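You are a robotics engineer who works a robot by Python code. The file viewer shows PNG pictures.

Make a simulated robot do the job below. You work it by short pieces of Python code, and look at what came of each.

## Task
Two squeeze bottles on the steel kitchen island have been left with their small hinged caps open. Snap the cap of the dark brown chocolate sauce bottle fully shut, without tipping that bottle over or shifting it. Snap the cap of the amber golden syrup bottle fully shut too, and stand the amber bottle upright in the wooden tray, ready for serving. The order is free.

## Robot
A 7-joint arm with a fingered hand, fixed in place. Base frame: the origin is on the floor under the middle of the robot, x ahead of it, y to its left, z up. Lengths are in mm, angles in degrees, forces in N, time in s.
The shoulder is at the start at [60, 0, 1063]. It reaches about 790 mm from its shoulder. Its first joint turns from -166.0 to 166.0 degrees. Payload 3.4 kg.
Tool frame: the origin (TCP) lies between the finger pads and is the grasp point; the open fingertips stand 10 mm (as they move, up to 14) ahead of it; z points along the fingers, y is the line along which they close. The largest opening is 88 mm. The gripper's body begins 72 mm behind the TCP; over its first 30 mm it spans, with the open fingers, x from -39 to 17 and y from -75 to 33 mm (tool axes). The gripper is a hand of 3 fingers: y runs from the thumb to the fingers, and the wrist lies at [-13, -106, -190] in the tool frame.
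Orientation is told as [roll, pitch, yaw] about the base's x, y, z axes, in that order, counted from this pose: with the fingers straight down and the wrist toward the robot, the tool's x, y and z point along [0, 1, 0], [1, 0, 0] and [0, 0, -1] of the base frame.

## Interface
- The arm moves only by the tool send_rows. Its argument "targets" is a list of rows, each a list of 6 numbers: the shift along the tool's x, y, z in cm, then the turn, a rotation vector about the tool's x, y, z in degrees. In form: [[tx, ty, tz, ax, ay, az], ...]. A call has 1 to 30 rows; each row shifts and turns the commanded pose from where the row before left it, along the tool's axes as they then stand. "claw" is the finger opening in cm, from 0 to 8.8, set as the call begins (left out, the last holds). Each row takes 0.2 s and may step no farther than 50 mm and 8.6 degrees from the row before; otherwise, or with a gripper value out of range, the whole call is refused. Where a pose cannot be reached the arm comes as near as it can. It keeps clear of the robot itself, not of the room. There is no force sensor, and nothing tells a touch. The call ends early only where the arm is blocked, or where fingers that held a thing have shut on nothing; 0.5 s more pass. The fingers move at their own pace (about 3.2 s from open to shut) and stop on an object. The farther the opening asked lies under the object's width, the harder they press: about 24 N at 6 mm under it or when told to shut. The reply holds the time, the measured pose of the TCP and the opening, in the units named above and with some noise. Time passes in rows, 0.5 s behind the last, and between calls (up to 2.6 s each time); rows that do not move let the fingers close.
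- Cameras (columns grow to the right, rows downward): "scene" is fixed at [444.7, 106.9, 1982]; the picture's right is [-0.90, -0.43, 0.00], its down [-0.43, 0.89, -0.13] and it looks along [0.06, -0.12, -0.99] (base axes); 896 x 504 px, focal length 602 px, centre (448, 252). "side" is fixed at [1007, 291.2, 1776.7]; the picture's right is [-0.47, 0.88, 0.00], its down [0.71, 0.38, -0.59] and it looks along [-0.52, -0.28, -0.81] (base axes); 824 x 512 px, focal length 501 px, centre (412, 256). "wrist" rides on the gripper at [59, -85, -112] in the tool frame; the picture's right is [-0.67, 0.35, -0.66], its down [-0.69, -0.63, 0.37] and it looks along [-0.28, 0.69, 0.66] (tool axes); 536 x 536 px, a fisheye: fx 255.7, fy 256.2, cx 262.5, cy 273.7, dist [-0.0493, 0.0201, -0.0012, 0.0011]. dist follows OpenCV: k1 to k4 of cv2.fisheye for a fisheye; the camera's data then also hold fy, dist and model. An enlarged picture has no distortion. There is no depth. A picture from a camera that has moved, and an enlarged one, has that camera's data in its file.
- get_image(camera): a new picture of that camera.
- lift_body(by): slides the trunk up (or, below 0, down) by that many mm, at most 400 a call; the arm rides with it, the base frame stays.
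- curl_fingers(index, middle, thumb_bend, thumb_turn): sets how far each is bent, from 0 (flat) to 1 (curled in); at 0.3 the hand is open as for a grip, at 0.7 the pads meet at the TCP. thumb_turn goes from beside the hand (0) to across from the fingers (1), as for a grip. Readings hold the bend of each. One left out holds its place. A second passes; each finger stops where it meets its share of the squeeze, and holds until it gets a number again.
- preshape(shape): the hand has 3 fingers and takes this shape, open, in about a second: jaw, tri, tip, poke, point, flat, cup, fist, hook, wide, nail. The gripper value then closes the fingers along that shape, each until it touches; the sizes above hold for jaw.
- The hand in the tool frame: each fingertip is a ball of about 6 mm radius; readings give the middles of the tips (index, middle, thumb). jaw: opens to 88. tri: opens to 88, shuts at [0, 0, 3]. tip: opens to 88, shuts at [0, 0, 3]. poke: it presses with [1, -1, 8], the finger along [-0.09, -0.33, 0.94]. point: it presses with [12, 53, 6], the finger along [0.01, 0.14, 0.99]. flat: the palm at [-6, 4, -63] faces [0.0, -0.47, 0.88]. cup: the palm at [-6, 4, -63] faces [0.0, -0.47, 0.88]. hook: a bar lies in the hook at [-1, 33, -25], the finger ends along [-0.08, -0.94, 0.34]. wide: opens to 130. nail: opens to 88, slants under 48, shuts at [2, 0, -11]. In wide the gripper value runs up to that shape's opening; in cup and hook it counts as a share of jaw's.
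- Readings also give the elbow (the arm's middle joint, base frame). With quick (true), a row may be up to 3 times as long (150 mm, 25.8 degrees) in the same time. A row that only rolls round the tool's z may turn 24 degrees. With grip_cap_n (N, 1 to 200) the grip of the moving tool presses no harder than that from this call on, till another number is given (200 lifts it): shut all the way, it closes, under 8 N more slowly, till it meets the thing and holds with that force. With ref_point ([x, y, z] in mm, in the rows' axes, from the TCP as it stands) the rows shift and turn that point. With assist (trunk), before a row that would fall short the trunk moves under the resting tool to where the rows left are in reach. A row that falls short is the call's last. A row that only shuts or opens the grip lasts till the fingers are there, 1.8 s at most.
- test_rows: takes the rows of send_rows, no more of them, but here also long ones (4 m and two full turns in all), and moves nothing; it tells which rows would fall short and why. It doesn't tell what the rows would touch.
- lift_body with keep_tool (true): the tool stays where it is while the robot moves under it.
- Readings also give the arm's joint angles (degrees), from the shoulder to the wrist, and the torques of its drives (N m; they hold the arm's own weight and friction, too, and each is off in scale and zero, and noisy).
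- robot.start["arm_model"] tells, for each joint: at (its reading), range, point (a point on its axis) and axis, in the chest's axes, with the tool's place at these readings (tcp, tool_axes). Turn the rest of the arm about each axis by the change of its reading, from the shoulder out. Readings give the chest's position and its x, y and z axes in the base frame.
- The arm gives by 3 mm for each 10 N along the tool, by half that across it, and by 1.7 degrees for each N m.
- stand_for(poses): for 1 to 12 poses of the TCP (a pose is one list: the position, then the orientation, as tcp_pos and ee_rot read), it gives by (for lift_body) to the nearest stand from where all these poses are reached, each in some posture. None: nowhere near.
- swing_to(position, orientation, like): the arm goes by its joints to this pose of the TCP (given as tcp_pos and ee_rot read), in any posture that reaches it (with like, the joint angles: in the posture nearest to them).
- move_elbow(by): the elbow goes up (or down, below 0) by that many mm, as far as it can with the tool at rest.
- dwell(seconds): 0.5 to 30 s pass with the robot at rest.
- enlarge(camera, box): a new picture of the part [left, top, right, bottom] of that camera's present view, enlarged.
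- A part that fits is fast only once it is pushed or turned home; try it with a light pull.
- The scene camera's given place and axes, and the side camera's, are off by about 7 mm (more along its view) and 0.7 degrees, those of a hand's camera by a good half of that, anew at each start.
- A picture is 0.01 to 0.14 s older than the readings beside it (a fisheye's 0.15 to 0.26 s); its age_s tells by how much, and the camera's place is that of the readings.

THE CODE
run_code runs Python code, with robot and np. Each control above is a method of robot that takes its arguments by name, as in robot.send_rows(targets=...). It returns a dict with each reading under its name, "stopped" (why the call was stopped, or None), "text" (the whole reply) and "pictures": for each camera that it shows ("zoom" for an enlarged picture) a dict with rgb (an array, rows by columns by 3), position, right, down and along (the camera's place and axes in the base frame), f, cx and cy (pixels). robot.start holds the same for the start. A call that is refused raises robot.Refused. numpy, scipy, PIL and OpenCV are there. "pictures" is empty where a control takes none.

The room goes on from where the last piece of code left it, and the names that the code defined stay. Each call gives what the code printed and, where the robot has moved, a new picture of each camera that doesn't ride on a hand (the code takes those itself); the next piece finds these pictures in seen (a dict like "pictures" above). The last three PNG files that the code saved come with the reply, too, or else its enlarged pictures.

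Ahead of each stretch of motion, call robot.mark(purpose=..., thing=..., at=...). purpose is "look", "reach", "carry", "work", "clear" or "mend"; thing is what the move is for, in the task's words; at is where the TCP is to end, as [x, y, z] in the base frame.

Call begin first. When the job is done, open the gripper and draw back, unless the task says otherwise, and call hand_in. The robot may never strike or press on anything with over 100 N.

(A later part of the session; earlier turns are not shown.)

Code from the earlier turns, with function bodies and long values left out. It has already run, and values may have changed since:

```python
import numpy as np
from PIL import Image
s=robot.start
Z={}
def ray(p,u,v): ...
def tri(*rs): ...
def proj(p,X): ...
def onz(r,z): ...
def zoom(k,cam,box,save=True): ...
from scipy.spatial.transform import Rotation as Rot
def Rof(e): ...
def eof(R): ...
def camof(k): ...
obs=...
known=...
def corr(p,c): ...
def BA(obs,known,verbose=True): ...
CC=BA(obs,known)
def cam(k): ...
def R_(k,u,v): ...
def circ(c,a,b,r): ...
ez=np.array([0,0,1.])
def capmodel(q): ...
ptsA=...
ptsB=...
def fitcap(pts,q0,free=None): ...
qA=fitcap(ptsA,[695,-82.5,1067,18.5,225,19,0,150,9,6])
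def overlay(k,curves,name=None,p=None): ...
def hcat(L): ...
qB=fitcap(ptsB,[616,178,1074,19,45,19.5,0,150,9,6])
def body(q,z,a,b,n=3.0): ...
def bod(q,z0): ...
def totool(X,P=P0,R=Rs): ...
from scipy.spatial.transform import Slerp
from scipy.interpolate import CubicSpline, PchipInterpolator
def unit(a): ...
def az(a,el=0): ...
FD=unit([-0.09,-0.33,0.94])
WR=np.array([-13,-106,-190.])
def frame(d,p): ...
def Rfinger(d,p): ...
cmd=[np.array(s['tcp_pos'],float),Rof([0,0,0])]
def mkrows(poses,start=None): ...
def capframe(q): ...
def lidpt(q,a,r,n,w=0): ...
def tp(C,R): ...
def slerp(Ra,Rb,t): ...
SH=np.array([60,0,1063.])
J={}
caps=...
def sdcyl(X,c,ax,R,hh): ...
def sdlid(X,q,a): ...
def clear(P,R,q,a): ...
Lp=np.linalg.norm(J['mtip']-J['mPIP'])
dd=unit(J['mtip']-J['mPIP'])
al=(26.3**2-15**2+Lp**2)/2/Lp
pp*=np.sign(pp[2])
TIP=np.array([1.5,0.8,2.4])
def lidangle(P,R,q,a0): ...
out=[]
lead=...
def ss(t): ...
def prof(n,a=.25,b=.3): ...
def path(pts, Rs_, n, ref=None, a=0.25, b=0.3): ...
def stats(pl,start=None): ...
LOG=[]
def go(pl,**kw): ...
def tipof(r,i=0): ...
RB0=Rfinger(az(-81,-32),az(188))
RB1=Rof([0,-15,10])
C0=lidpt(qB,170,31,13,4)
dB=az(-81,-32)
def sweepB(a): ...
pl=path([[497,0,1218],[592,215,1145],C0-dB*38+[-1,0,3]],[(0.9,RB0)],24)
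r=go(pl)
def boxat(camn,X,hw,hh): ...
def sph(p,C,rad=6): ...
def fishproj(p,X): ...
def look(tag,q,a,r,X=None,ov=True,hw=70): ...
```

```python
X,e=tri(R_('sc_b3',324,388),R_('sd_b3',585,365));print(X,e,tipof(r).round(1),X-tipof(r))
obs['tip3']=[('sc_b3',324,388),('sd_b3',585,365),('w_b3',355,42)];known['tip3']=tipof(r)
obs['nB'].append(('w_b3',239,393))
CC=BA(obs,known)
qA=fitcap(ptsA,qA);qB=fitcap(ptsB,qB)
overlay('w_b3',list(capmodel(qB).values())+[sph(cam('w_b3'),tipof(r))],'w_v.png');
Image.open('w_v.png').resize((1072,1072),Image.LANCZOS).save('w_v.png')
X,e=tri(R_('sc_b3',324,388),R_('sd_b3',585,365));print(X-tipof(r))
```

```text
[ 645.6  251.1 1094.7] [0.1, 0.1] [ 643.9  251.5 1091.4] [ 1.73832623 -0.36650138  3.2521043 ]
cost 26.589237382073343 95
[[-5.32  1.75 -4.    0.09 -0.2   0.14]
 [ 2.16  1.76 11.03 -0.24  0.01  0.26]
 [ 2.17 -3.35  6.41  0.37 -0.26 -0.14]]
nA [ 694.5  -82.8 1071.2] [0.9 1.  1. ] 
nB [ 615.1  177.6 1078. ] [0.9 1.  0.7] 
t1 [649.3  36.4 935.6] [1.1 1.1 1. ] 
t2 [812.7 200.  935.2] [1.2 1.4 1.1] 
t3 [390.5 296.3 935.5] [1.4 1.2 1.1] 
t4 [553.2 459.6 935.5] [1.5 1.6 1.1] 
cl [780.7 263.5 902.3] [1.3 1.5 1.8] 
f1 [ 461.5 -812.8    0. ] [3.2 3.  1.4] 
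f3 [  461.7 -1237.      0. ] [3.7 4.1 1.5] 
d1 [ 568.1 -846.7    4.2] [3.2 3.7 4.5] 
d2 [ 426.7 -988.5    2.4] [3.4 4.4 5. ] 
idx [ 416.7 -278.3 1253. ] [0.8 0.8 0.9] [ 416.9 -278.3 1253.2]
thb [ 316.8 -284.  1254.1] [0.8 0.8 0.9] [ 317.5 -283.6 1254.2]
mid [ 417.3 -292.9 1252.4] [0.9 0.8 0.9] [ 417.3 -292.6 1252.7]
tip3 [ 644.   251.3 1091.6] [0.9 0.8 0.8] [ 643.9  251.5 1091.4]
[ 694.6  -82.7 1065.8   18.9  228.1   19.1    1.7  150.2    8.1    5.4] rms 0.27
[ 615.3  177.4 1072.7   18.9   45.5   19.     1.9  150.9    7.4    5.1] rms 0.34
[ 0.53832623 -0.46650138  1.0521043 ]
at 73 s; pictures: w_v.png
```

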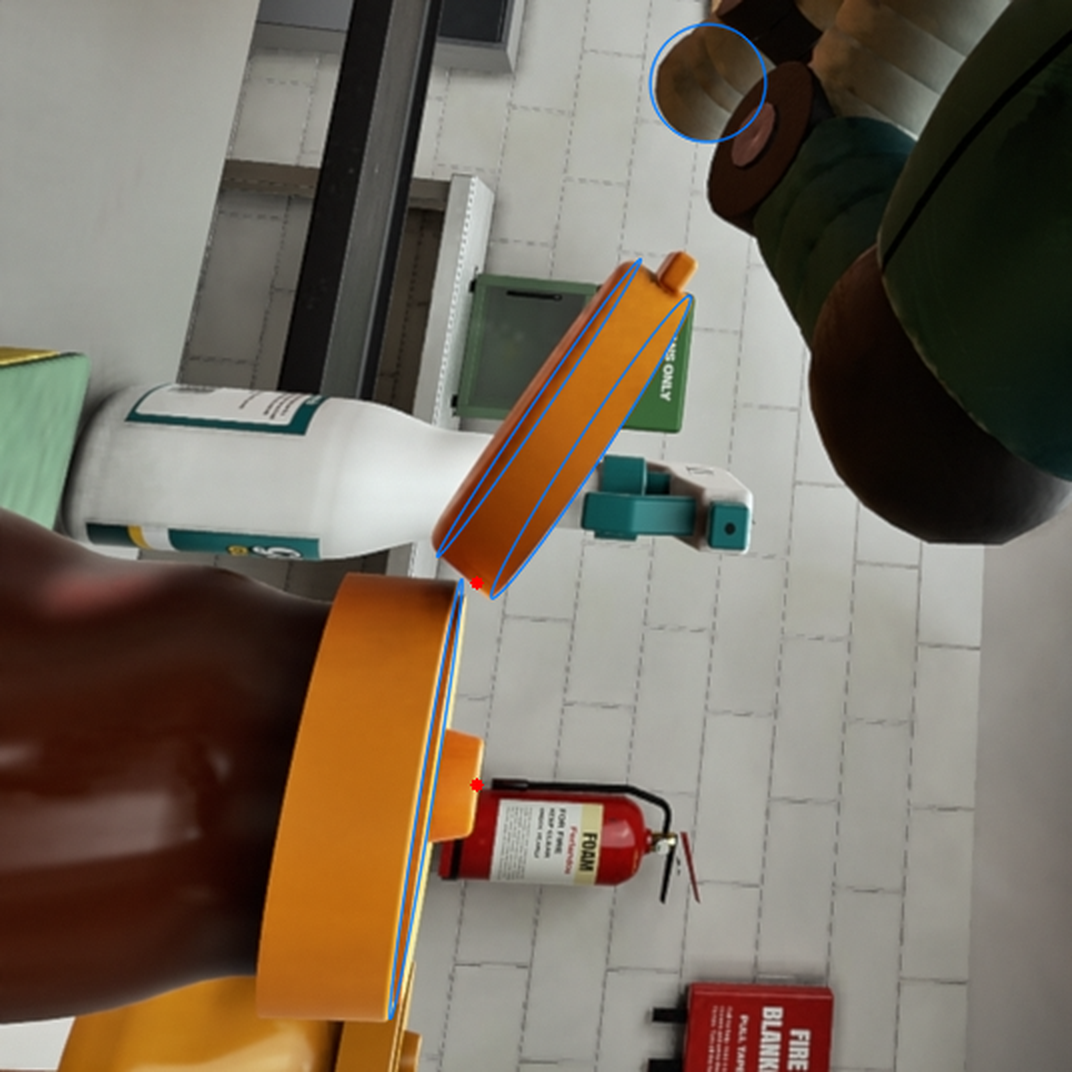

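```python
TIP=np.array([1.3,-0.1,2.5]);OFF=np.array([0.6,2.7,-0.6])
def off(pl): return [(P-OFF,R) for P,R in pl]
def sweepB(a):
    t=ss((110-a)/100);return tp(lidpt(qB,a,31-3*t,12.5,4*(1-t)),slerp(RB0,RB1,t))
C0=lidpt(qB,170,31,12.5,4)
pl=path([C0-dB*12+[1,1,-3]-OFF,C0-OFF],[(1,RB0)],7,a=.3,b=.5)
print(stats(pl),[min(min(v) for v in clear(P+OFF,R,qB,150.5).values()) for P,R in pl])
pl+=off([sweepB(a) for a in np.arange(165,109,-5)])
robot.mark(purpose='work',thing='cap of the dark brown chocolate sauce bottle',at=[float(x) for x in sweepB(0)[0].round()])
r=go(pl)
look('b4',qB,110,r)
```

```text
(7, np.float64(10.3), np.float64(0.0)) [21.8, 17.1, 12.1, 10.1, 9.7, 8.1, 7.4]
t: 78.4
tcp_pos: [641.9, 208.7, 1101.2]
ee_rot: [-56.5, -19.8, 19.9]
opening: 0.3
shape: poke
bend: [0.71, 0.93, 1.0, 1.0]
fingertips: [[1.3, -0.1, 2.5], [-8.0, -2.4, -39.7], [4.7, -3.5, -33.7]]
joint angles: [105.0, -71.0, 94.2, 67.8, 8.6, 33.9, 11.4]
joint torques: [-0.25, 12.18, -5.24, -2.12, -0.35, -0.29, -0.04]
elbow: [157.3, 232.0, 1143.7]
joints allow a turn about the tool's z of: [50.0, -60.0]
trunk travel left (down, up): [-536.0, 54.0]
chest position: [-1.0, 1.6, 1062.2]
chest axes: [[1.0, 0.0, 0.0002], [0.0, 1.0, -0.0013], [-0.0002, 0.0013, 1.0]]
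stopped None | meas-cmd [ 2.2  0.7 -1.2] [-0.1  0.   0. ]
at 82 s; pictures: scene, side, sc_v.png, sd_v.png, w_v.png
```

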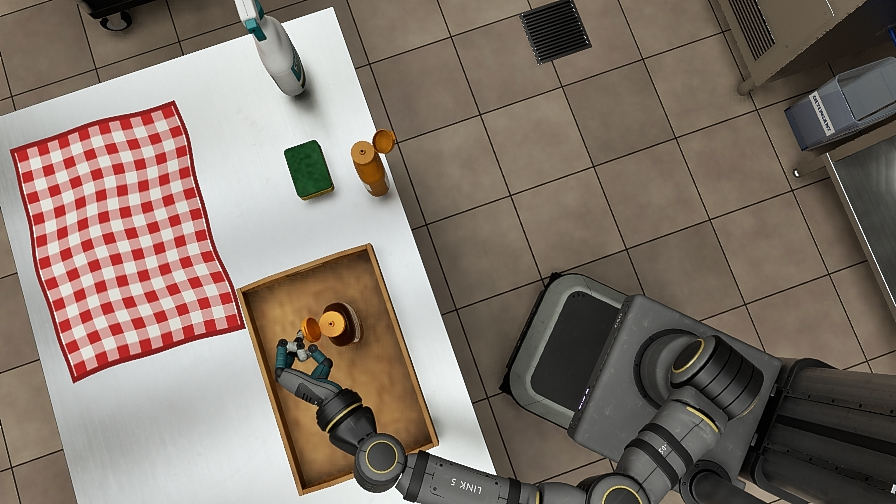

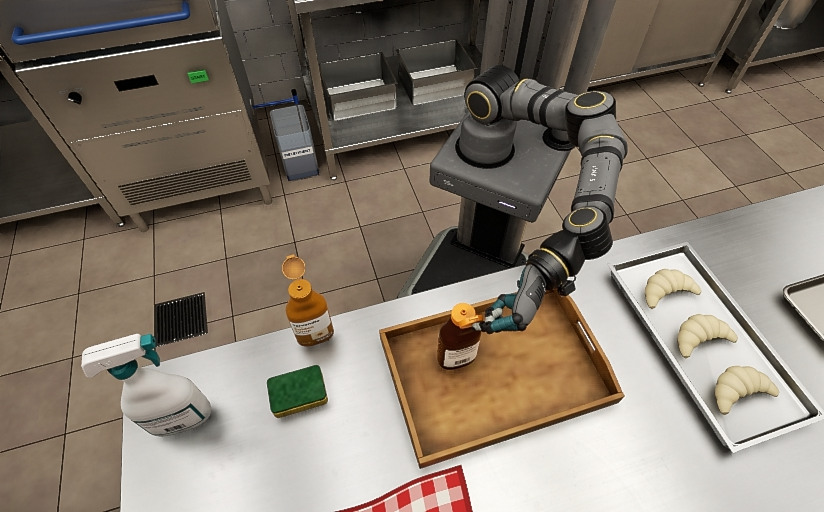

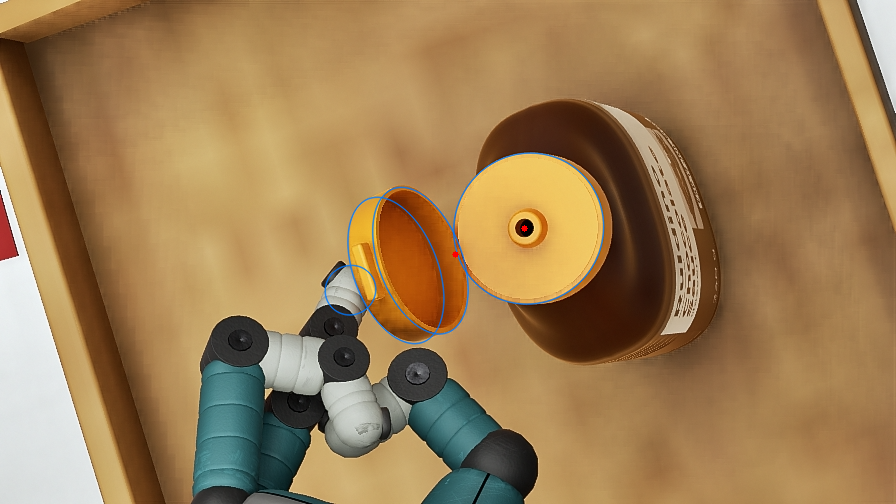

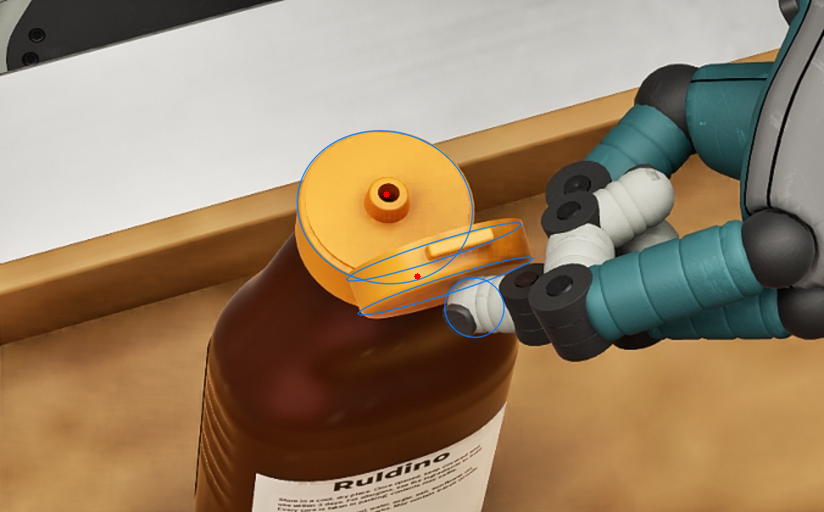

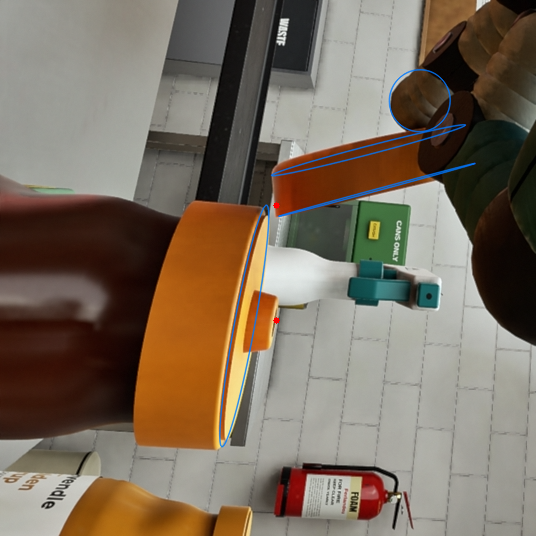

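```python
OFF=np.array([1.4,1.2,-0.8])
pl=off([sweepB(a) for a in np.arange(106,17,-4)]);print(stats(pl))
r=go(pl)
look('b5',qB,18,r,X=[qB[0],qB[1],qB[2]+5])
```

```text
(23, np.float64(2.7), np.float64(3.3))
t: 90.4
tcp_pos: [612.0, 172.2, 1098.3]
ee_rot: [-1.3, -15.1, 10.1]
opening: 0.3
shape: poke
bend: [0.71, 0.93, 1.0, 1.0]
fingertips: [[1.3, -0.1, 2.5], [-8.0, -2.4, -39.7], [4.7, -3.5, -33.7]]
joint angles: [120.4, -27.7, 125.0, 85.4, 32.5, 27.1, -13.6]
joint torques: [-1.12, 9.04, -2.29, -4.85, 0.09, -0.55, 0.05]
elbow: [154.8, 107.8, 1281.9]
joints allow a turn about the tool's z of: [80.0, -80.0]
trunk travel left (down, up): [-536.0, 54.0]
chest position: [-1.0, 1.2, 1062.2]
chest axes: [[1.0, 0.0, 0.0002], [0.0, 1.0, -0.0009], [-0.0002, 0.0009, 1.0]]
stopped None | meas-cmd [ 1.1 -0.  -0.1] [-0.3  0.  -0.1]
at 94 s; pictures: scene, side, sc_v.png, sd_v.png, w_v.png
```

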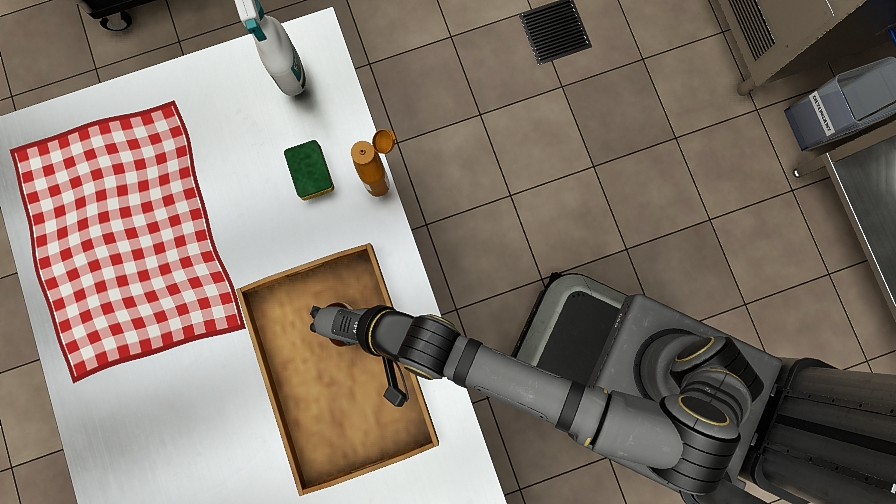

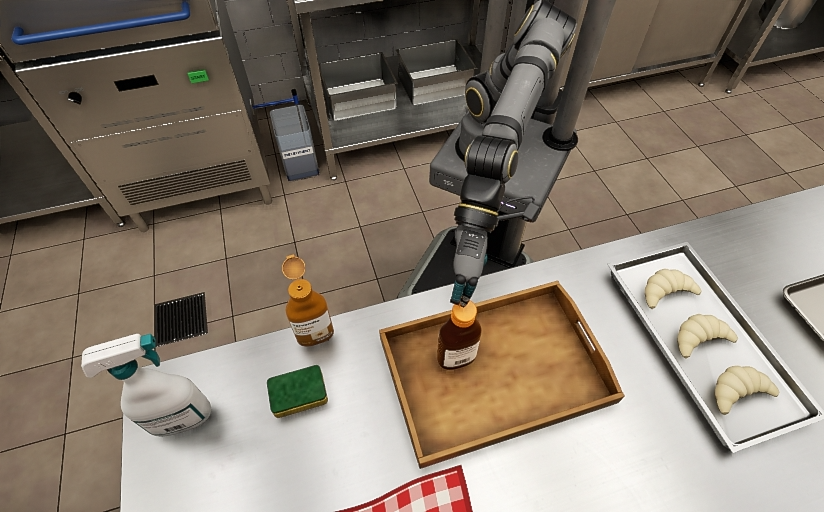

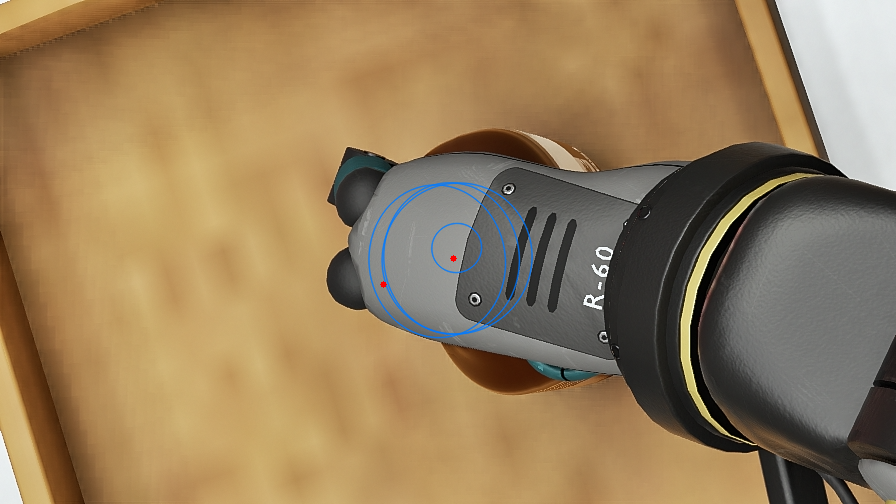

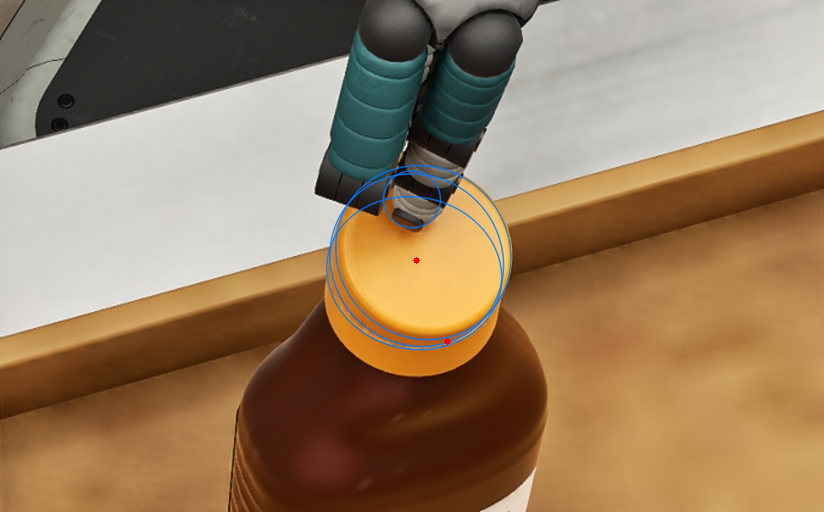

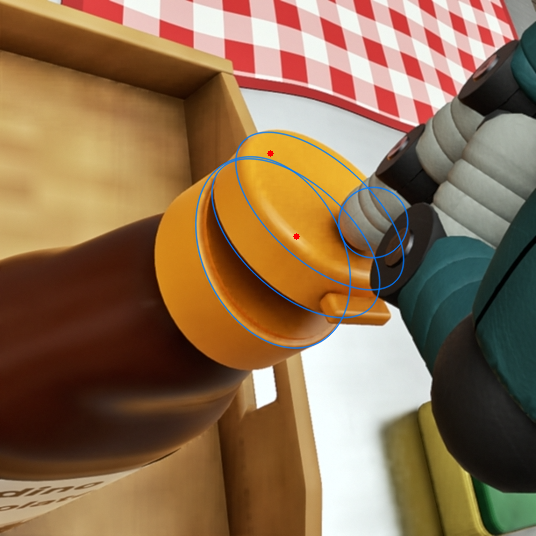

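```python
def fk(j):
    am=s['arm_model'];pts=np.array(am['point'],float);ax=np.array(am['axis'],float);T=np.array(am['tcp'],float)
    for i in range(7):
        Ri=Rot.from_rotvec(ax[i]*np.radians(j[i]-am['at'][i])).as_matrix()
        pts[i+1:]=(pts[i+1:]-pts[i])@Ri.T+pts[i];ax[i+1:]=ax[i+1:]@Ri.T;T=Ri@(T-pts[i])+pts[i]
    return pts,ax,T
def force(r,r0):
    pts,ax,T=fk(r['joint angles']);Jt=np.cross(ax,T-pts)/1000
    return np.linalg.lstsq(Jt,np.array(r['joint torques'])-r0['joint torques'],rcond=None)[0].round(1)
r_free=r;OFF=np.array([1.1,0.3,-0.2])
Cp=lidpt(qB,0,27,12.5);print(Cp,tipof(r))
pl=off([tp(lidpt(qB,a,27+a/18,12.5),RB1) for a in[14,10,7,4,2,0]]+[tp(Cp-ez*d,RB1) for d in[1,2,3,4,5]])
robot.mark(purpose='work',thing='cap of the dark brown chocolate sauce bottle',at=[float(x) for x in tp(Cp,RB1)[0].round()])
r=go(pl);print(tipof(r).round(1),force(r,r_free))
look('b6',qB,0,r,X=[qB[0],qB[1],qB[2]+3],ov=False,hw=50)
```

```text
[ 609.74002338  171.71296308 1087.07721326] [ 612.33554525  173.52228169 1095.83241403]
t: 97.2
tcp_pos: [610.0, 169.5, 1089.7]
ee_rot: [0.3, -15.4, 10.2]
opening: 0.3
shape: poke
bend: [0.71, 0.93, 1.0, 1.0]
fingertips: [[1.8, -1.1, 2.9], [-8.0, -2.4, -39.7], [4.7, -3.5, -33.7]]
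joint angles: [122.2, -26.2, 127.6, 88.1, 35.0, 24.6, -16.9]
joint torques: [-0.8, 5.59, -0.94, -1.59, -0.21, 0.63, -0.12]
elbow: [154.3, 97.7, 1287.0]
joints allow a turn about the tool's z of: [80.0, -80.0]
trunk travel left (down, up): [-536.0, 54.0]
chest position: [0.4, 0.5, 1062.8]
chest axes: [[1.0, 0.0, 0.0008], [0.0, 1.0, -0.0008], [-0.0008, 0.0008, 1.0]]
stopped None | meas-cmd [ 1.7 -0.5  5. ] [ 0.4 -0.3  0.3]
[ 609.4  171.2 1086.6] [ 0.5 -0.1 -7.9]
at 101 s; pictures: scene, side, sc_v.png, sd_v.png, w_v.png
```

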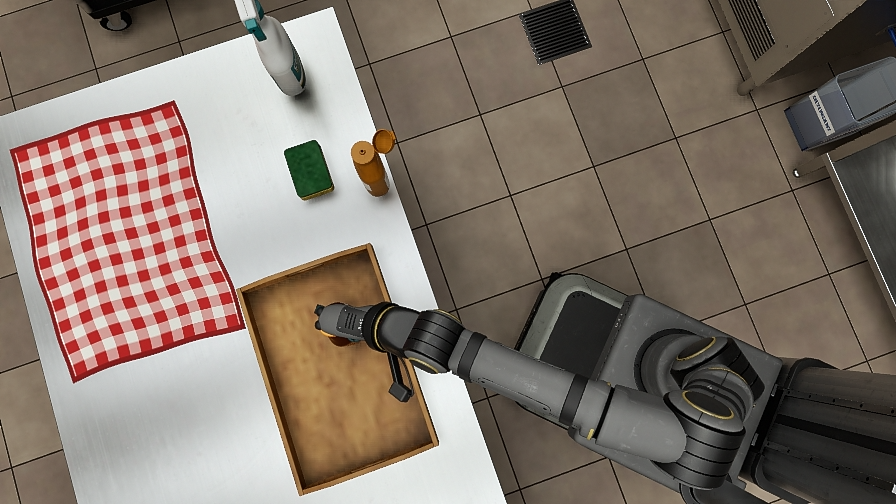

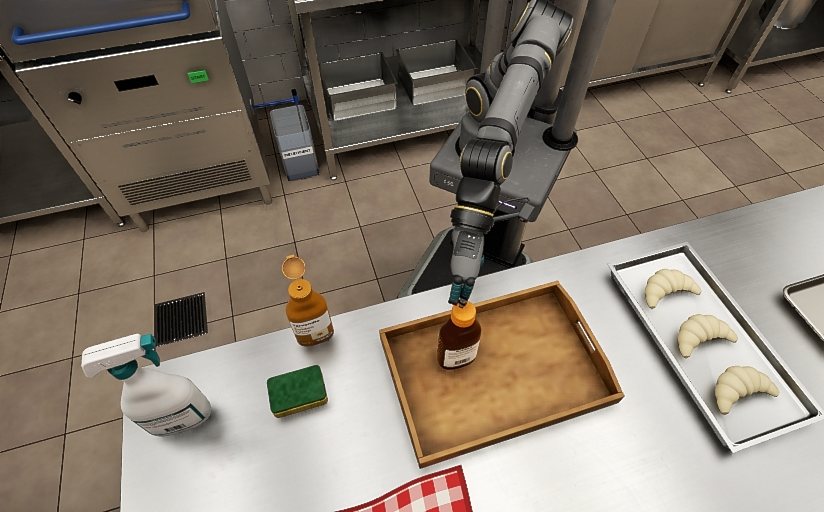

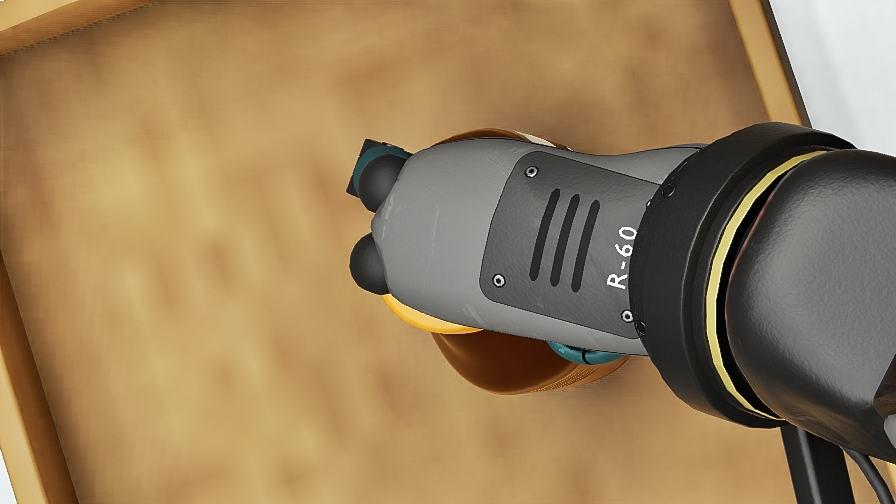

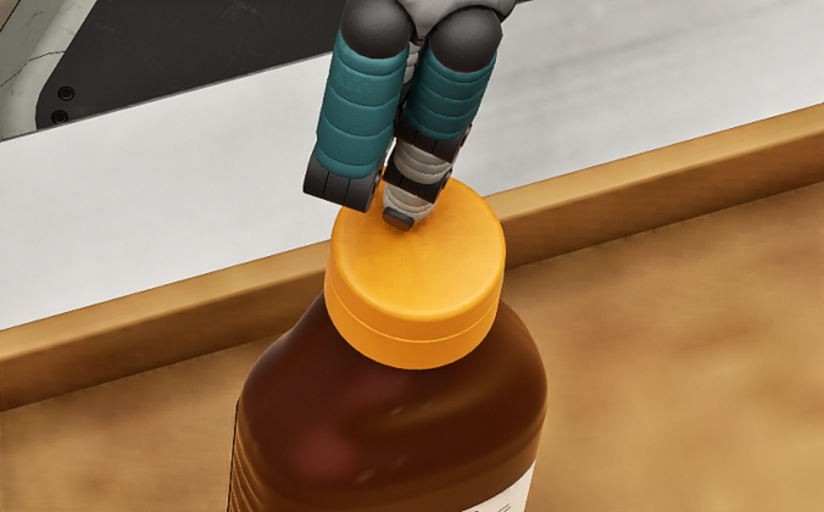

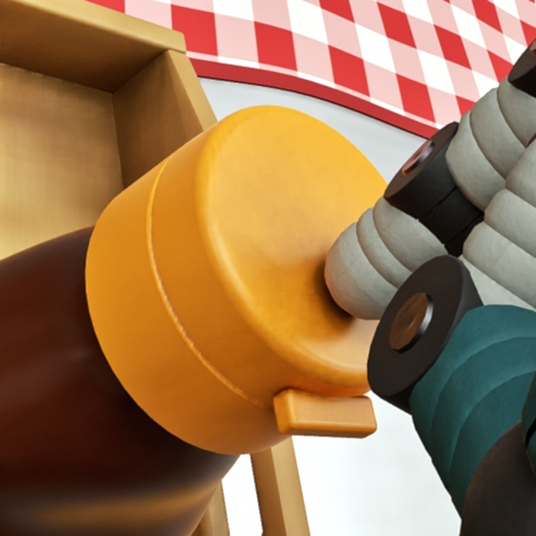

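```python
def seam(tag,q,hw=26,a=0):
    w=robot.get_image(camera='wrist')['pictures']['wrist'];c=np.array(q[:3]);dv=w['position']-c;dv[2]=0
    u,v=fishproj(corr(w,CC[2]),c+unit(dv)*14)
    zoom('w_'+tag,'wrist',[int(u-hw),int(v-hw),int(u+hw),int(v+hw)],False);q2=q.copy();q2[7]=a;m=capmodel(q2)
    im=hcat([Z['w_'+tag]['rgb'],overlay('w_'+tag,[m['base'],m['top']])]);Image.fromarray(im).resize((1608,804),Image.LANCZOS).save('seam.png')
seam('s1',qB,32)
```

```text
at 105 s; pictures: seam.png
```

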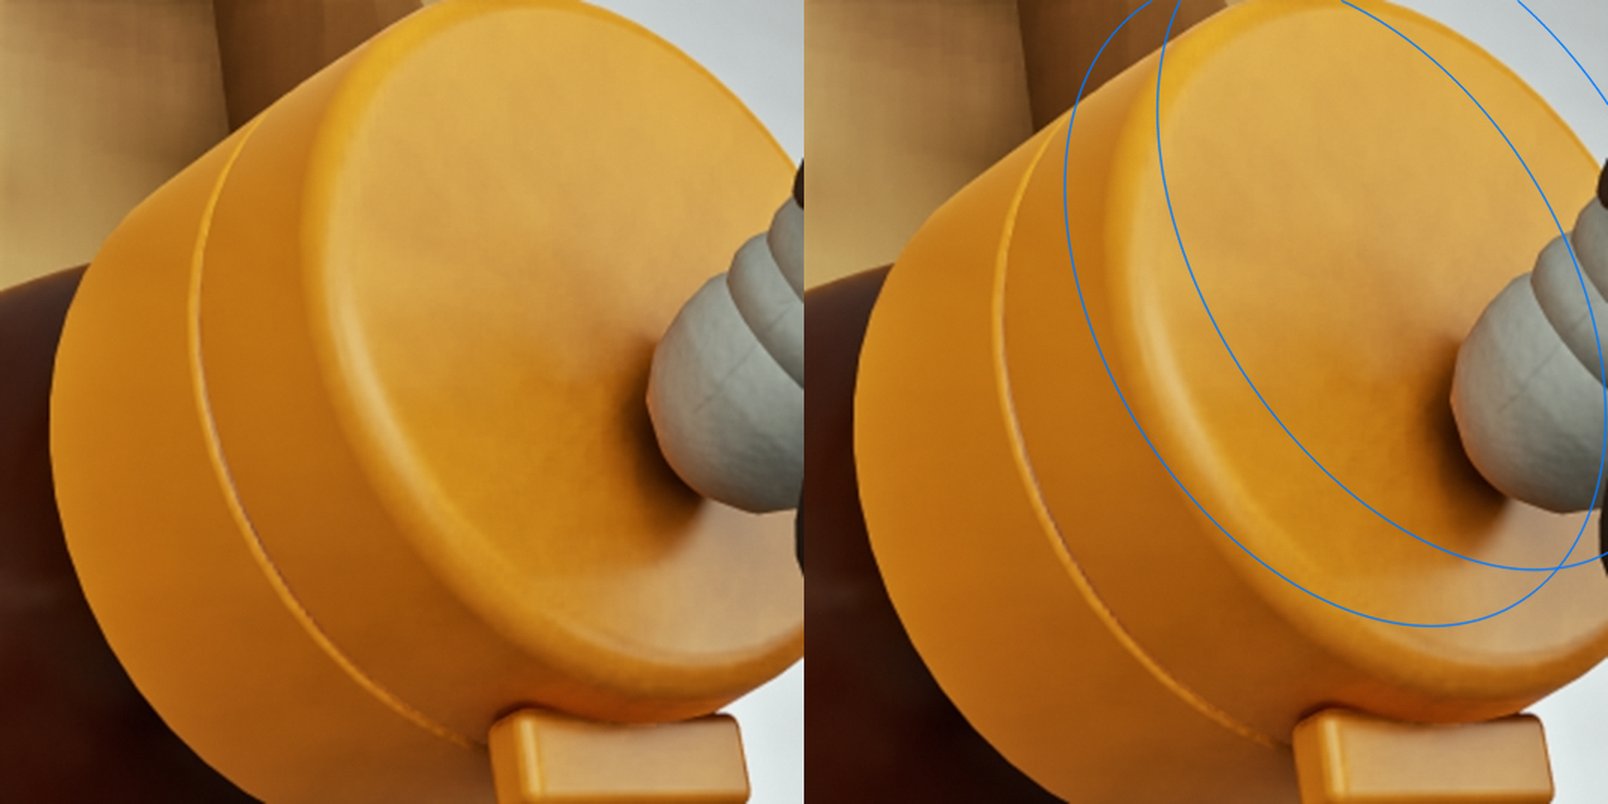

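```python
for k in['w_b5','wf_b6','w_b6','w_s1']: print(k,Z[k]['position'],Z[k]['along'],Z[k]['f'],Z[k]['cx'],Z[k]['cy'])
for rr in LOG[-2:]: print(np.array(rr['tcp_pos'])+Rof(rr['ee_rot'])@np.array([59,-85,-112]))
look('b7',qB,0,r,X=[qB[0],qB[1],qB[2]+3],ov=True,hw=50)
print(Z['w_b7']['position'])
```

```text
w_b5 [ 491.8  212.7 1181.9] [ 0.88   -0.1475 -0.4516] 825.7 417.6 43.6
wf_b6 [ 487.7  205.9 1173.7] [ 0.8828 -0.1281 -0.452 ] 255.7 262.5 273.7
w_b6 [ 487.8  206.1 1173.8] [ 0.8828 -0.128  -0.452 ] 1243.6 439.4 13.6
w_s1 [ 489.   205.5 1174.9] [ 0.881  -0.1304 -0.4547] 1906.1 641.5 -189.5
[ 492.04332505  213.32671932 1182.96988304]
[ 489.65045694  207.19646543 1175.40276529]
[ 489.   205.7 1175.3]
at 110 s; pictures: sc_v.png, sd_v.png, w_v.png
```

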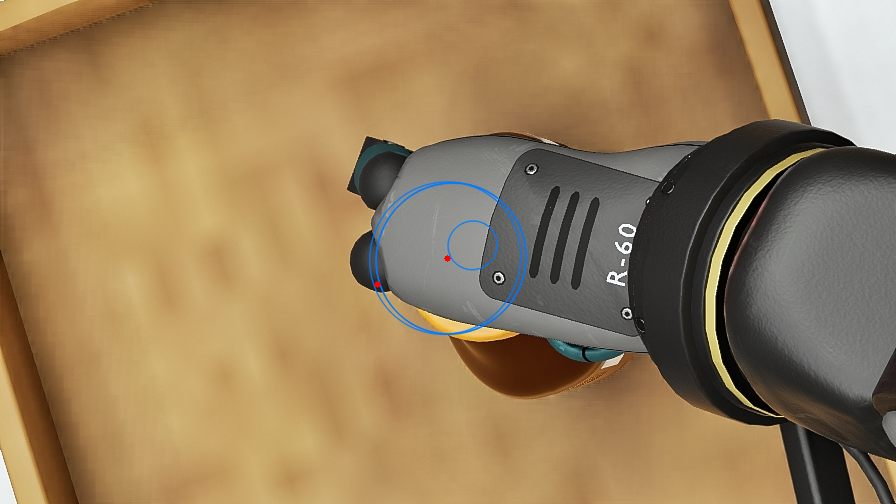

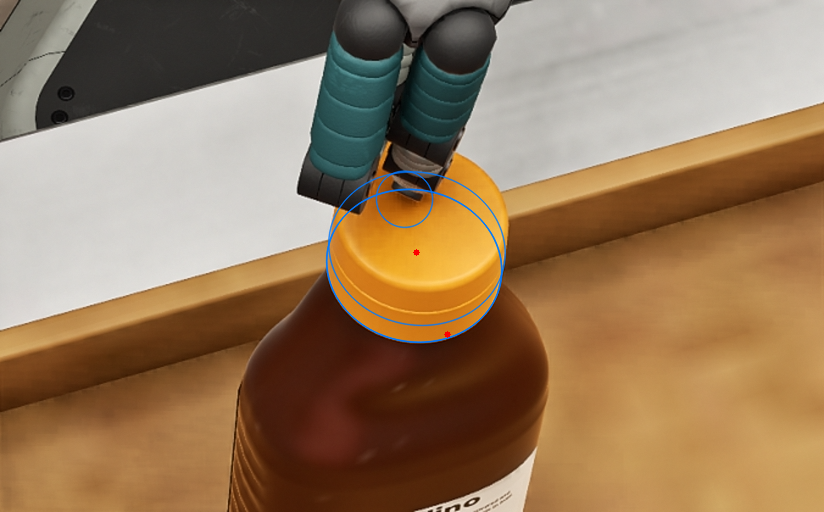

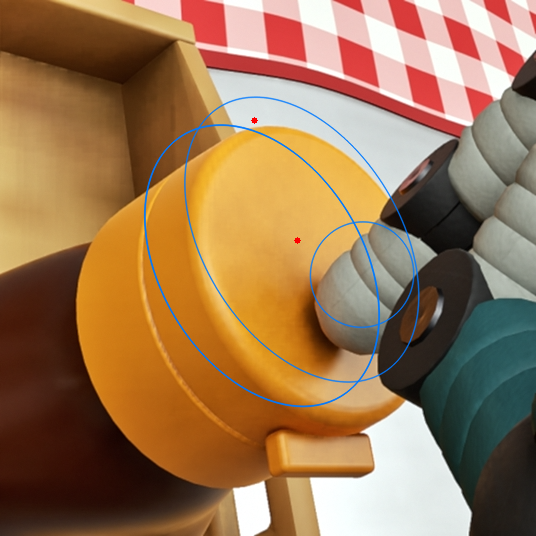

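```python
uB=az(qB[4])
pl=off([tp(Cp+ez*d+uB*e,RB1) for d,e in[(-4,.3),(-3,.7),(-2,1.1),(-1,1.5),(0,1.8),(1,2),(2,2),(4,2),(8,2),(14,2)]])
robot.mark(purpose='clear',thing='cap of the dark brown chocolate sauce bottle',at=[float(x) for x in pl[-1][0].round()])
r=go(pl);print(tipof(r).round(1),force(r,r_free))
look('b8',qB,0,r,X=[qB[0],qB[1],qB[2]+3],ov=True,hw=50)
zoom('sd_b9','side',[415,290,505,380],False)
Image.fromarray(hcat([Z['sd_b']['rgb'][:,230:600],Z['sd_b9']['rgb'][:,230:600],np.clip(abs(Z['sd_b']['rgb'].astype(int)-Z['sd_b9']['rgb'])*2,0,255).astype(np.uint8)[:,230:600]])).save('diff.png')
seam('s2',qB,36)
```

```text
t: 113.5
tcp_pos: [609.3, 170.6, 1105.8]
ee_rot: [0.1, -15.1, 10.2]
opening: 0.3
shape: poke
bend: [0.71, 0.93, 1.0, 1.0]
fingertips: [[1.3, 0.2, 3.4], [-8.0, -2.4, -39.7], [4.7, -3.5, -33.7]]
joint angles: [121.3, -26.6, 125.6, 85.2, 33.9, 27.9, -15.0]
joint torques: [-0.64, 8.09, -2.14, -5.46, 0.06, -0.44, 0.03]
elbow: [150.6, 102.2, 1286.4]
joints allow a turn about the tool's z of: [80.0, -80.0]
trunk travel left (down, up): [-536.0, 54.0]
chest position: [0.2, 0.7, 1062.6]
chest axes: [[1.0, 0.0, 0.0002], [0.0, 1.0, -0.0009], [-0.0002, 0.0009, 1.0]]
stopped None | meas-cmd [-0.4 -0.9  2.1] [ 0.1 -0.1  0.2]
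[ 610.1  172.1 1102.6] [ 4.4  0.9 -1.4]
at 120 s; pictures: scene, side, w_v.png, diff.png, seam.png
```

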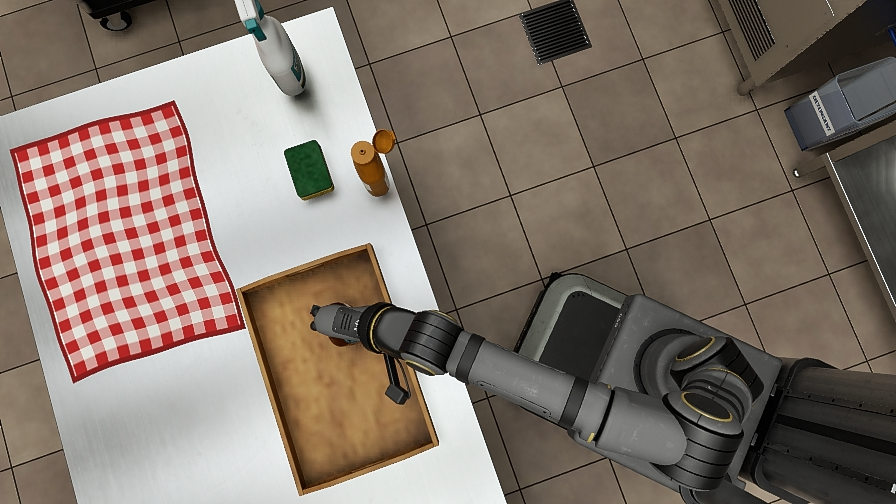

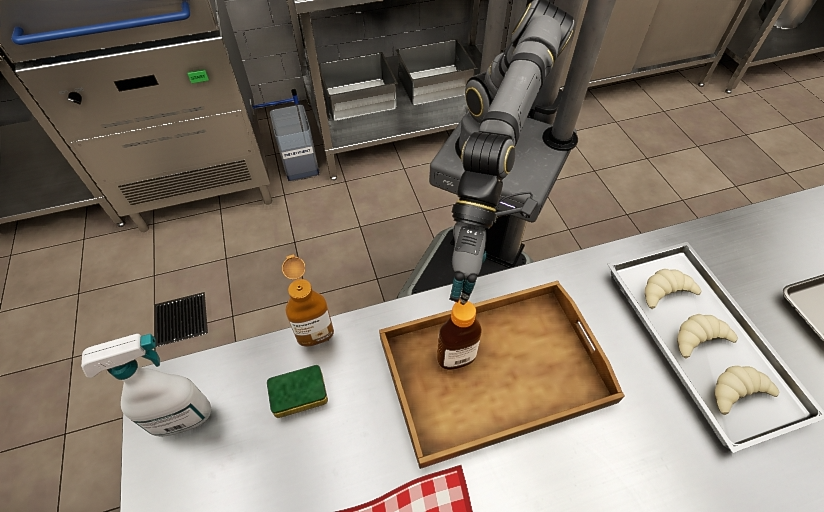

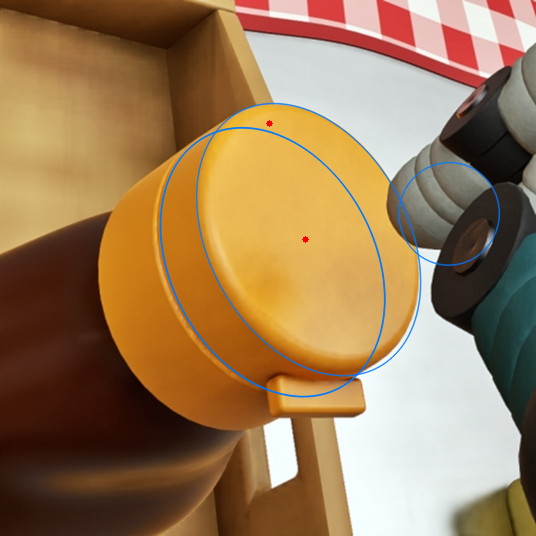

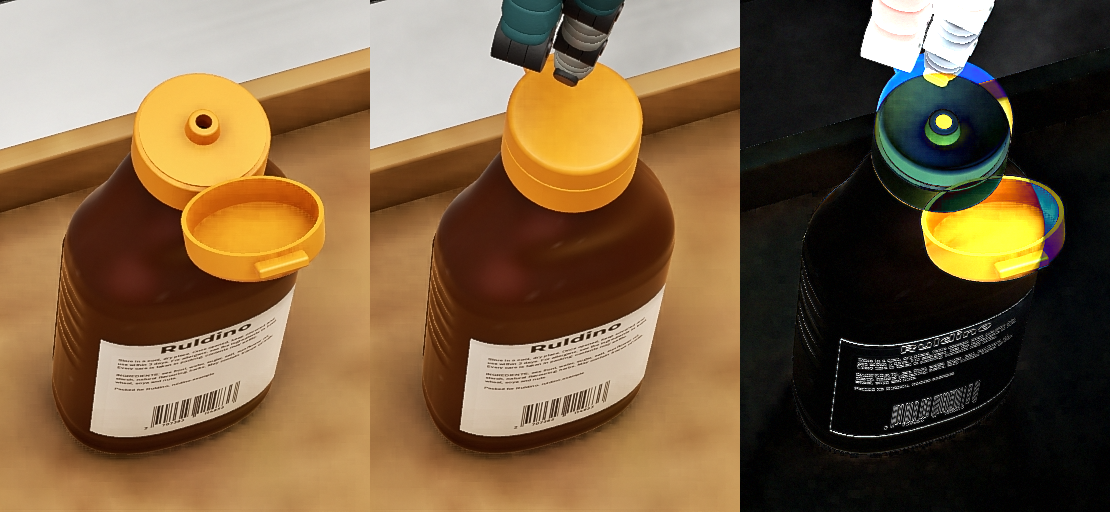

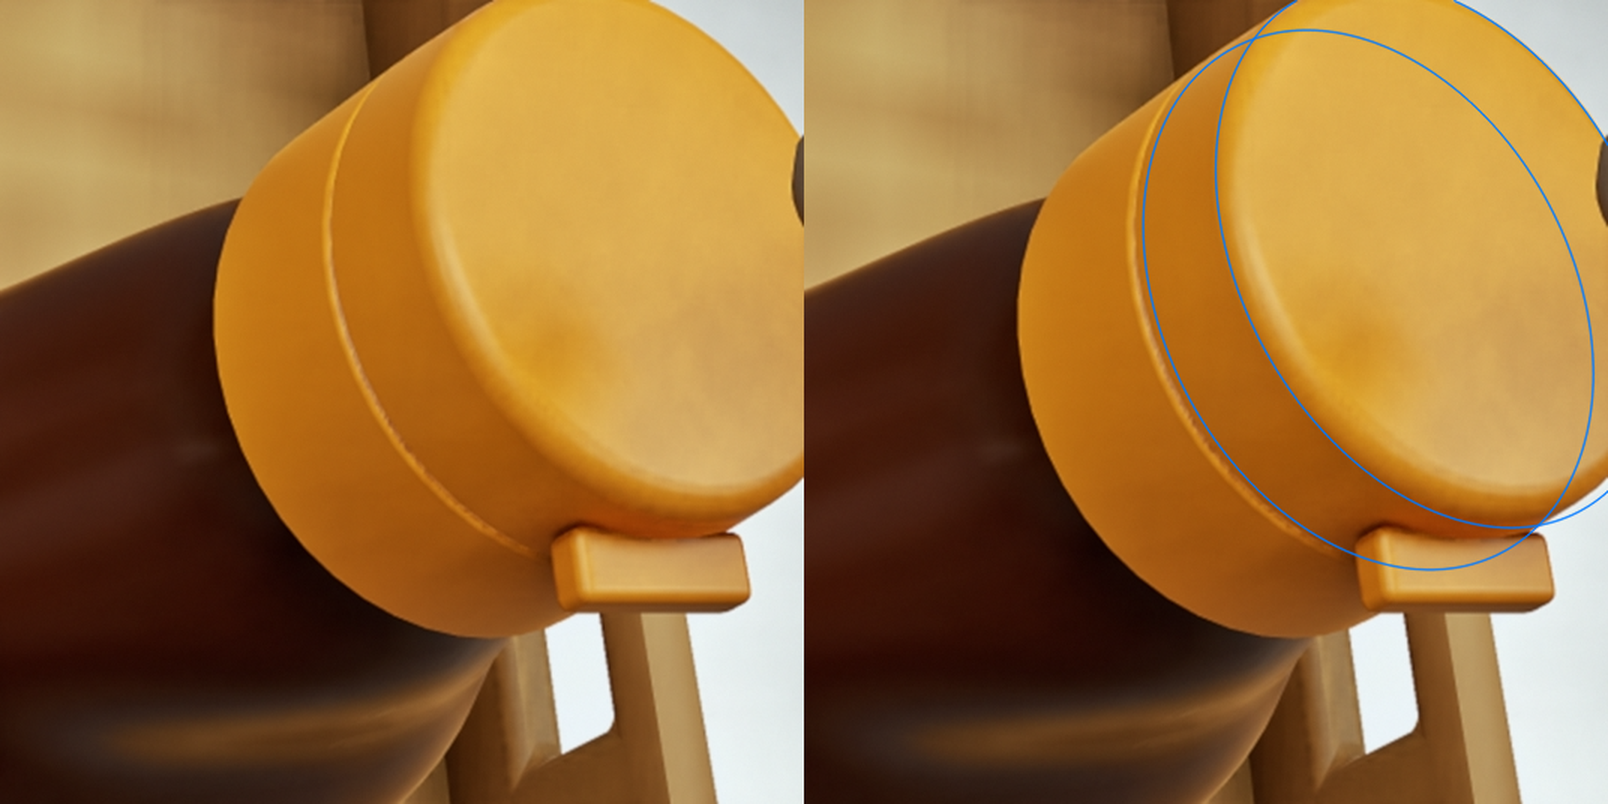

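```python
qA[6]=1.9;qA[8]=7.6
for azd in[0,20,40]:
  for el in[-35,-45,-55]:
    for pa,pe in[(175,-30),(150,-10)]:
        R=Rfinger(az(azd,el),az(pa,pe));m=99;a_=150.3;dm=0
        for a in[170,160,150,140,120,90]:
            P,_=tp(lidpt(qA,a,31,12.5,0),R);a_=lidangle(P,R,qA,min(a_,a+3));c=clear(P,R,qA,a_)
            m=min(m,*[v[0] for k,v in c.items() if k not in('dist','midp')]);dm=max(dm,np.linalg.norm(P+R@WR-SH))
            if a==150: lead=150-a_
            if a==170: W=(P+R@WR).round();Cm=(P+R@np.array([59,-85,-112])).round();c0=min(v[0] for v in c.values())
        print(azd,el,pa,pe,'clear',m,c0,'lead',round(lead,1),round(dm),eof(R).round(),W,Cm,np.degrees(Rot.from_matrix(R.T@Rof([0,-19,10])).magnitude()).round())
```

```text
0 -35 175 -30 clear 11.4 1.1 lead 10.2 411 [ 44. -69. -46.] [ 447. -107. 1008.] [ 532.  -43. 1026.] 60.0
0 -35 150 -10 clear 6.5 1.4 lead 8.7 420 [ 65. -44. -83.] [ 466.  -19. 1037.] [ 566.   -0. 1074.] 79.0
0 -45 175 -30 clear 7.9 0.1 lead 14.2 406 [ 29. -61. -32.] [ 441. -108. 1046.] [ 528.  -44. 1048.] 51.0
0 -45 150 -10 clear 7.5 0.1 lead 13.7 416 [ 50. -45. -71.] [ 461.  -28. 1066.] [ 564.   -3. 1085.] 70.0
0 -55 175 -30 clear 4.1 0.2 lead 18.2 410 [ 20. -52. -25.] [ 441. -109. 1084.] [ 527.  -44. 1071.] 43.0
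0 -55 150 -10 clear 3.8 0.0 lead 17.2 422 [ 37. -42. -60.] [ 461.  -34. 1098.] [ 566.   -6. 1098.] 63.0
20 -35 175 -30 clear 12.2 2.7 lead 5.7 414 [ 61. -56. -52.] [ 444. -131. 1019.] [ 519.  -60. 1050.] 61.0
20 -35 150 -10 clear 9.1 3.2 lead 5.2 409 [ 65. -29. -74.] [ 452.  -50. 1068.] [ 549.  -25. 1107.] 79.0
20 -45 175 -30 clear 8.2 0.2 lead 10.7 413 [ 45. -52. -38.] [ 440. -135. 1054.] [ 518.  -62. 1068.] 52.0
20 -45 150 -10 clear 8.6 0.3 lead 9.2 413 [ 54. -32. -66.] [ 452.  -56. 1092.] [ 553.  -24. 1114.] 70.0
20 -55 175 -30 clear 5.0 0.2 lead 15.7 419 [ 32. -46. -28.] [ 442. -136. 1091.] [ 521.  -61. 1087.] 43.0
20 -55 150 -10 clear 5.5 0.2 lead 14.7 423 [ 42. -32. -58.] [ 457.  -58. 1119.] [ 559.  -22. 1122.] 63.0
40 -35 175 -30 clear 14.3 3.4 lead 5.2 427 [ 65. -43. -44.] [ 445. -165. 1038.] [ 511.  -88. 1076.] 61.0
40 -35 150 -10 clear 10.5 4.0 lead 4.2 413 [ 64. -18. -61.] [ 444.  -99. 1097.] [ 539.  -60. 1132.] 76.0
40 -45 175 -30 clear 10.2 0.6 lead 8.2 429 [ 52. -42. -34.] [ 445. -168. 1070.] [ 513.  -87. 1090.] 52.0
40 -45 150 -10 clear 9.0 1.2 lead 7.2 422 [ 53. -20. -57.] [ 450.  -96. 1120.] [ 547.  -52. 1138.] 68.0
40 -55 175 -30 clear 6.8 0.3 lead 14.2 437 [ 39. -39. -26.] [ 449. -166. 1104.] [ 518.  -82. 1106.] 42.0
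40 -55 150 -10 clear 7.2 0.0 lead 13.2 435 [ 43. -22. -53.] [ 458.  -90. 1144.] [ 556.  -44. 1144.] 61.0
at 120 s; pictures: none, as the robot has not moved
```

```python
dA=az(32,-40);RA0=Rfinger(dA,az(200,-45));RA1=Rof([3,-20,8]);print(eof(RA0),np.degrees(Rot.from_matrix(RA0.T@RA1).magnitude()),RA1@FD,RB1@FD)
def sweepA(a):
    t=ss((120-a)/110);return tp(lidpt(qA,a,31-4*t,12.5,0),slerp(RA0,RA1,t))
a_=150.3
for a in[185,178,170,160,150,140,130,120,100,80,60,40,20,0]:
    P,R=sweepA(a);a_=lidangle(P,R,qA,min(a_,a+3));c=clear(P,R,qA,a_);print(a,round(a_,1),c['dist'],c['midp'],min(min(v) for k,v in c.items() if k not in('dist','midp')),(P+R@WR).round(),(P+R@np.array([59,-85,-112])).round())
CA0=lidpt(qA,183,31,12.5,0);print(CA0)
pl=path([[608,140,1122],[612,-60,1105],CA0-dA*22+[0,0,-3]],[(0.12,RB1),(0.95,RA0)],18)
print(stats(pl),[min(min(v) for v in clear(P,R,qA,150.5).values()) for P,R in pl],[min(min(v) for v in clear(P,R,qB,0).values()) for P,R in pl])
print([(P+R@np.array([59,-85,-112])).round() for P,R in pl[::2]])
print(robot.test_rows(targets=mkrows(pl+[sweepA(a) for a in[183,150,120,100,80,60,40,20,0]]))['text'])
```

```text
[ 40.58280506 -63.18434008 -13.14016049] 50.473706119866826 [ 0.01810468 -0.03852389 -0.99909365] [-0.05867319 -0.10170666 -0.99308268]
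185 150.3 (9.2, 22.7) (6.1, 30.9) 5.7 [ 465. -213. 1020.] [ 509. -115. 1033.]
178 150.3 (6.8, 24.3) (4.5, 32.5) 7.5 [ 464. -214. 1024.] [ 508. -116. 1037.]
170 150.3 (3.6, 25.6) (2.1, 34.3) 10.0 [ 464. -215. 1028.] [ 507. -117. 1041.]
160 148.3 (1.3, 26.4) (0.2, 36.3) 13.3 [ 463. -216. 1034.] [ 507. -118. 1047.]
150 143.3 (0.3, 26.9) (0.5, 38.1) 15.6 [ 463. -215. 1040.] [ 507. -117. 1053.]
140 136.0 (0.2, 27.4) (1.7, 39.5) 17.8 [ 464. -214. 1045.] [ 508. -116. 1058.]
130 127.5 (0.1, 27.9) (3.0, 40.6) 20.0 [ 466. -213. 1051.] [ 510. -115. 1064.]
120 117.5 (0.3, 28.4) (4.7, 41.5) 22.6 [ 468. -210. 1056.] [ 512. -112. 1069.]
100 98.0 (0.2, 28.9) (7.0, 42.0) 22.6 [ 471. -203. 1080.] [ 517. -105. 1086.]
80 78.5 (0.1, 28.7) (8.0, 41.6) 21.8 [ 477. -191. 1124.] [ 524.  -94. 1113.]
60 58.5 (0.1, 27.7) (9.0, 40.8) 21.4 [ 492. -171. 1173.] [ 537.  -78. 1141.]
40 38.5 (0.2, 23.8) (10.4, 37.3) 21.1 [ 514. -148. 1211.] [ 554.  -61. 1161.]
20 19.0 (0.1, 17.3) (12.0, 30.8) 19.8 [ 534. -130. 1229.] [ 569.  -48. 1168.]
0 -0.5 (0.2, 8.8) (13.6, 22.2) 15.3 [ 540. -124. 1224.] [ 574.  -42. 1161.]
[ 661.54042353 -119.41289446 1053.60912645]
(18, np.float64(26.4), np.float64(5.2)) [236.9, 232.5, 225.4, 211.9, 191.3, 170.4, 149.9, 129.0, 109.2, 91.5, 71.4, 54.4, 36.1, 19.8, 8.4, 7.4, 10.2, 11.2] [15.8, 21.7, 31.3, 41.1, 56.0, 75.7, 98.0, 121.9, 146.3, 170.4, 193.6, 215.2, 235.4, 251.9, 264.9, 274.2, 279.6, 281.4]
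[array([ 490.,  208., 1192.]), array([ 488.,  190., 1207.]), array([ 480.,  143., 1201.]), array([ 470.,   82., 1181.]), array([ 463.,   23., 1157.]), array([ 459.,  -32., 1129.]), array([ 465.,  -79., 1095.]), array([ 483., -109., 1059.]), array([ 494., -123., 1046.])]
would fall short: row 16, 17, 18, 19, 20, 21 (row 16: joint 1, 5 at its end (1 is at the shoulder); short by 14.0 mm and 1.0 degrees; another posture of the arm reaches the last pose; with assist the robot looks for a place from which the rows are in reach)
fingertips at the last pose, as now bent (base frame): [[701.0, -76.0, 1080.0], [685.0, -91.0, 1119.0], [685.0, -78.0, 1114.0]]
at 124 s; pictures: scene, side
```

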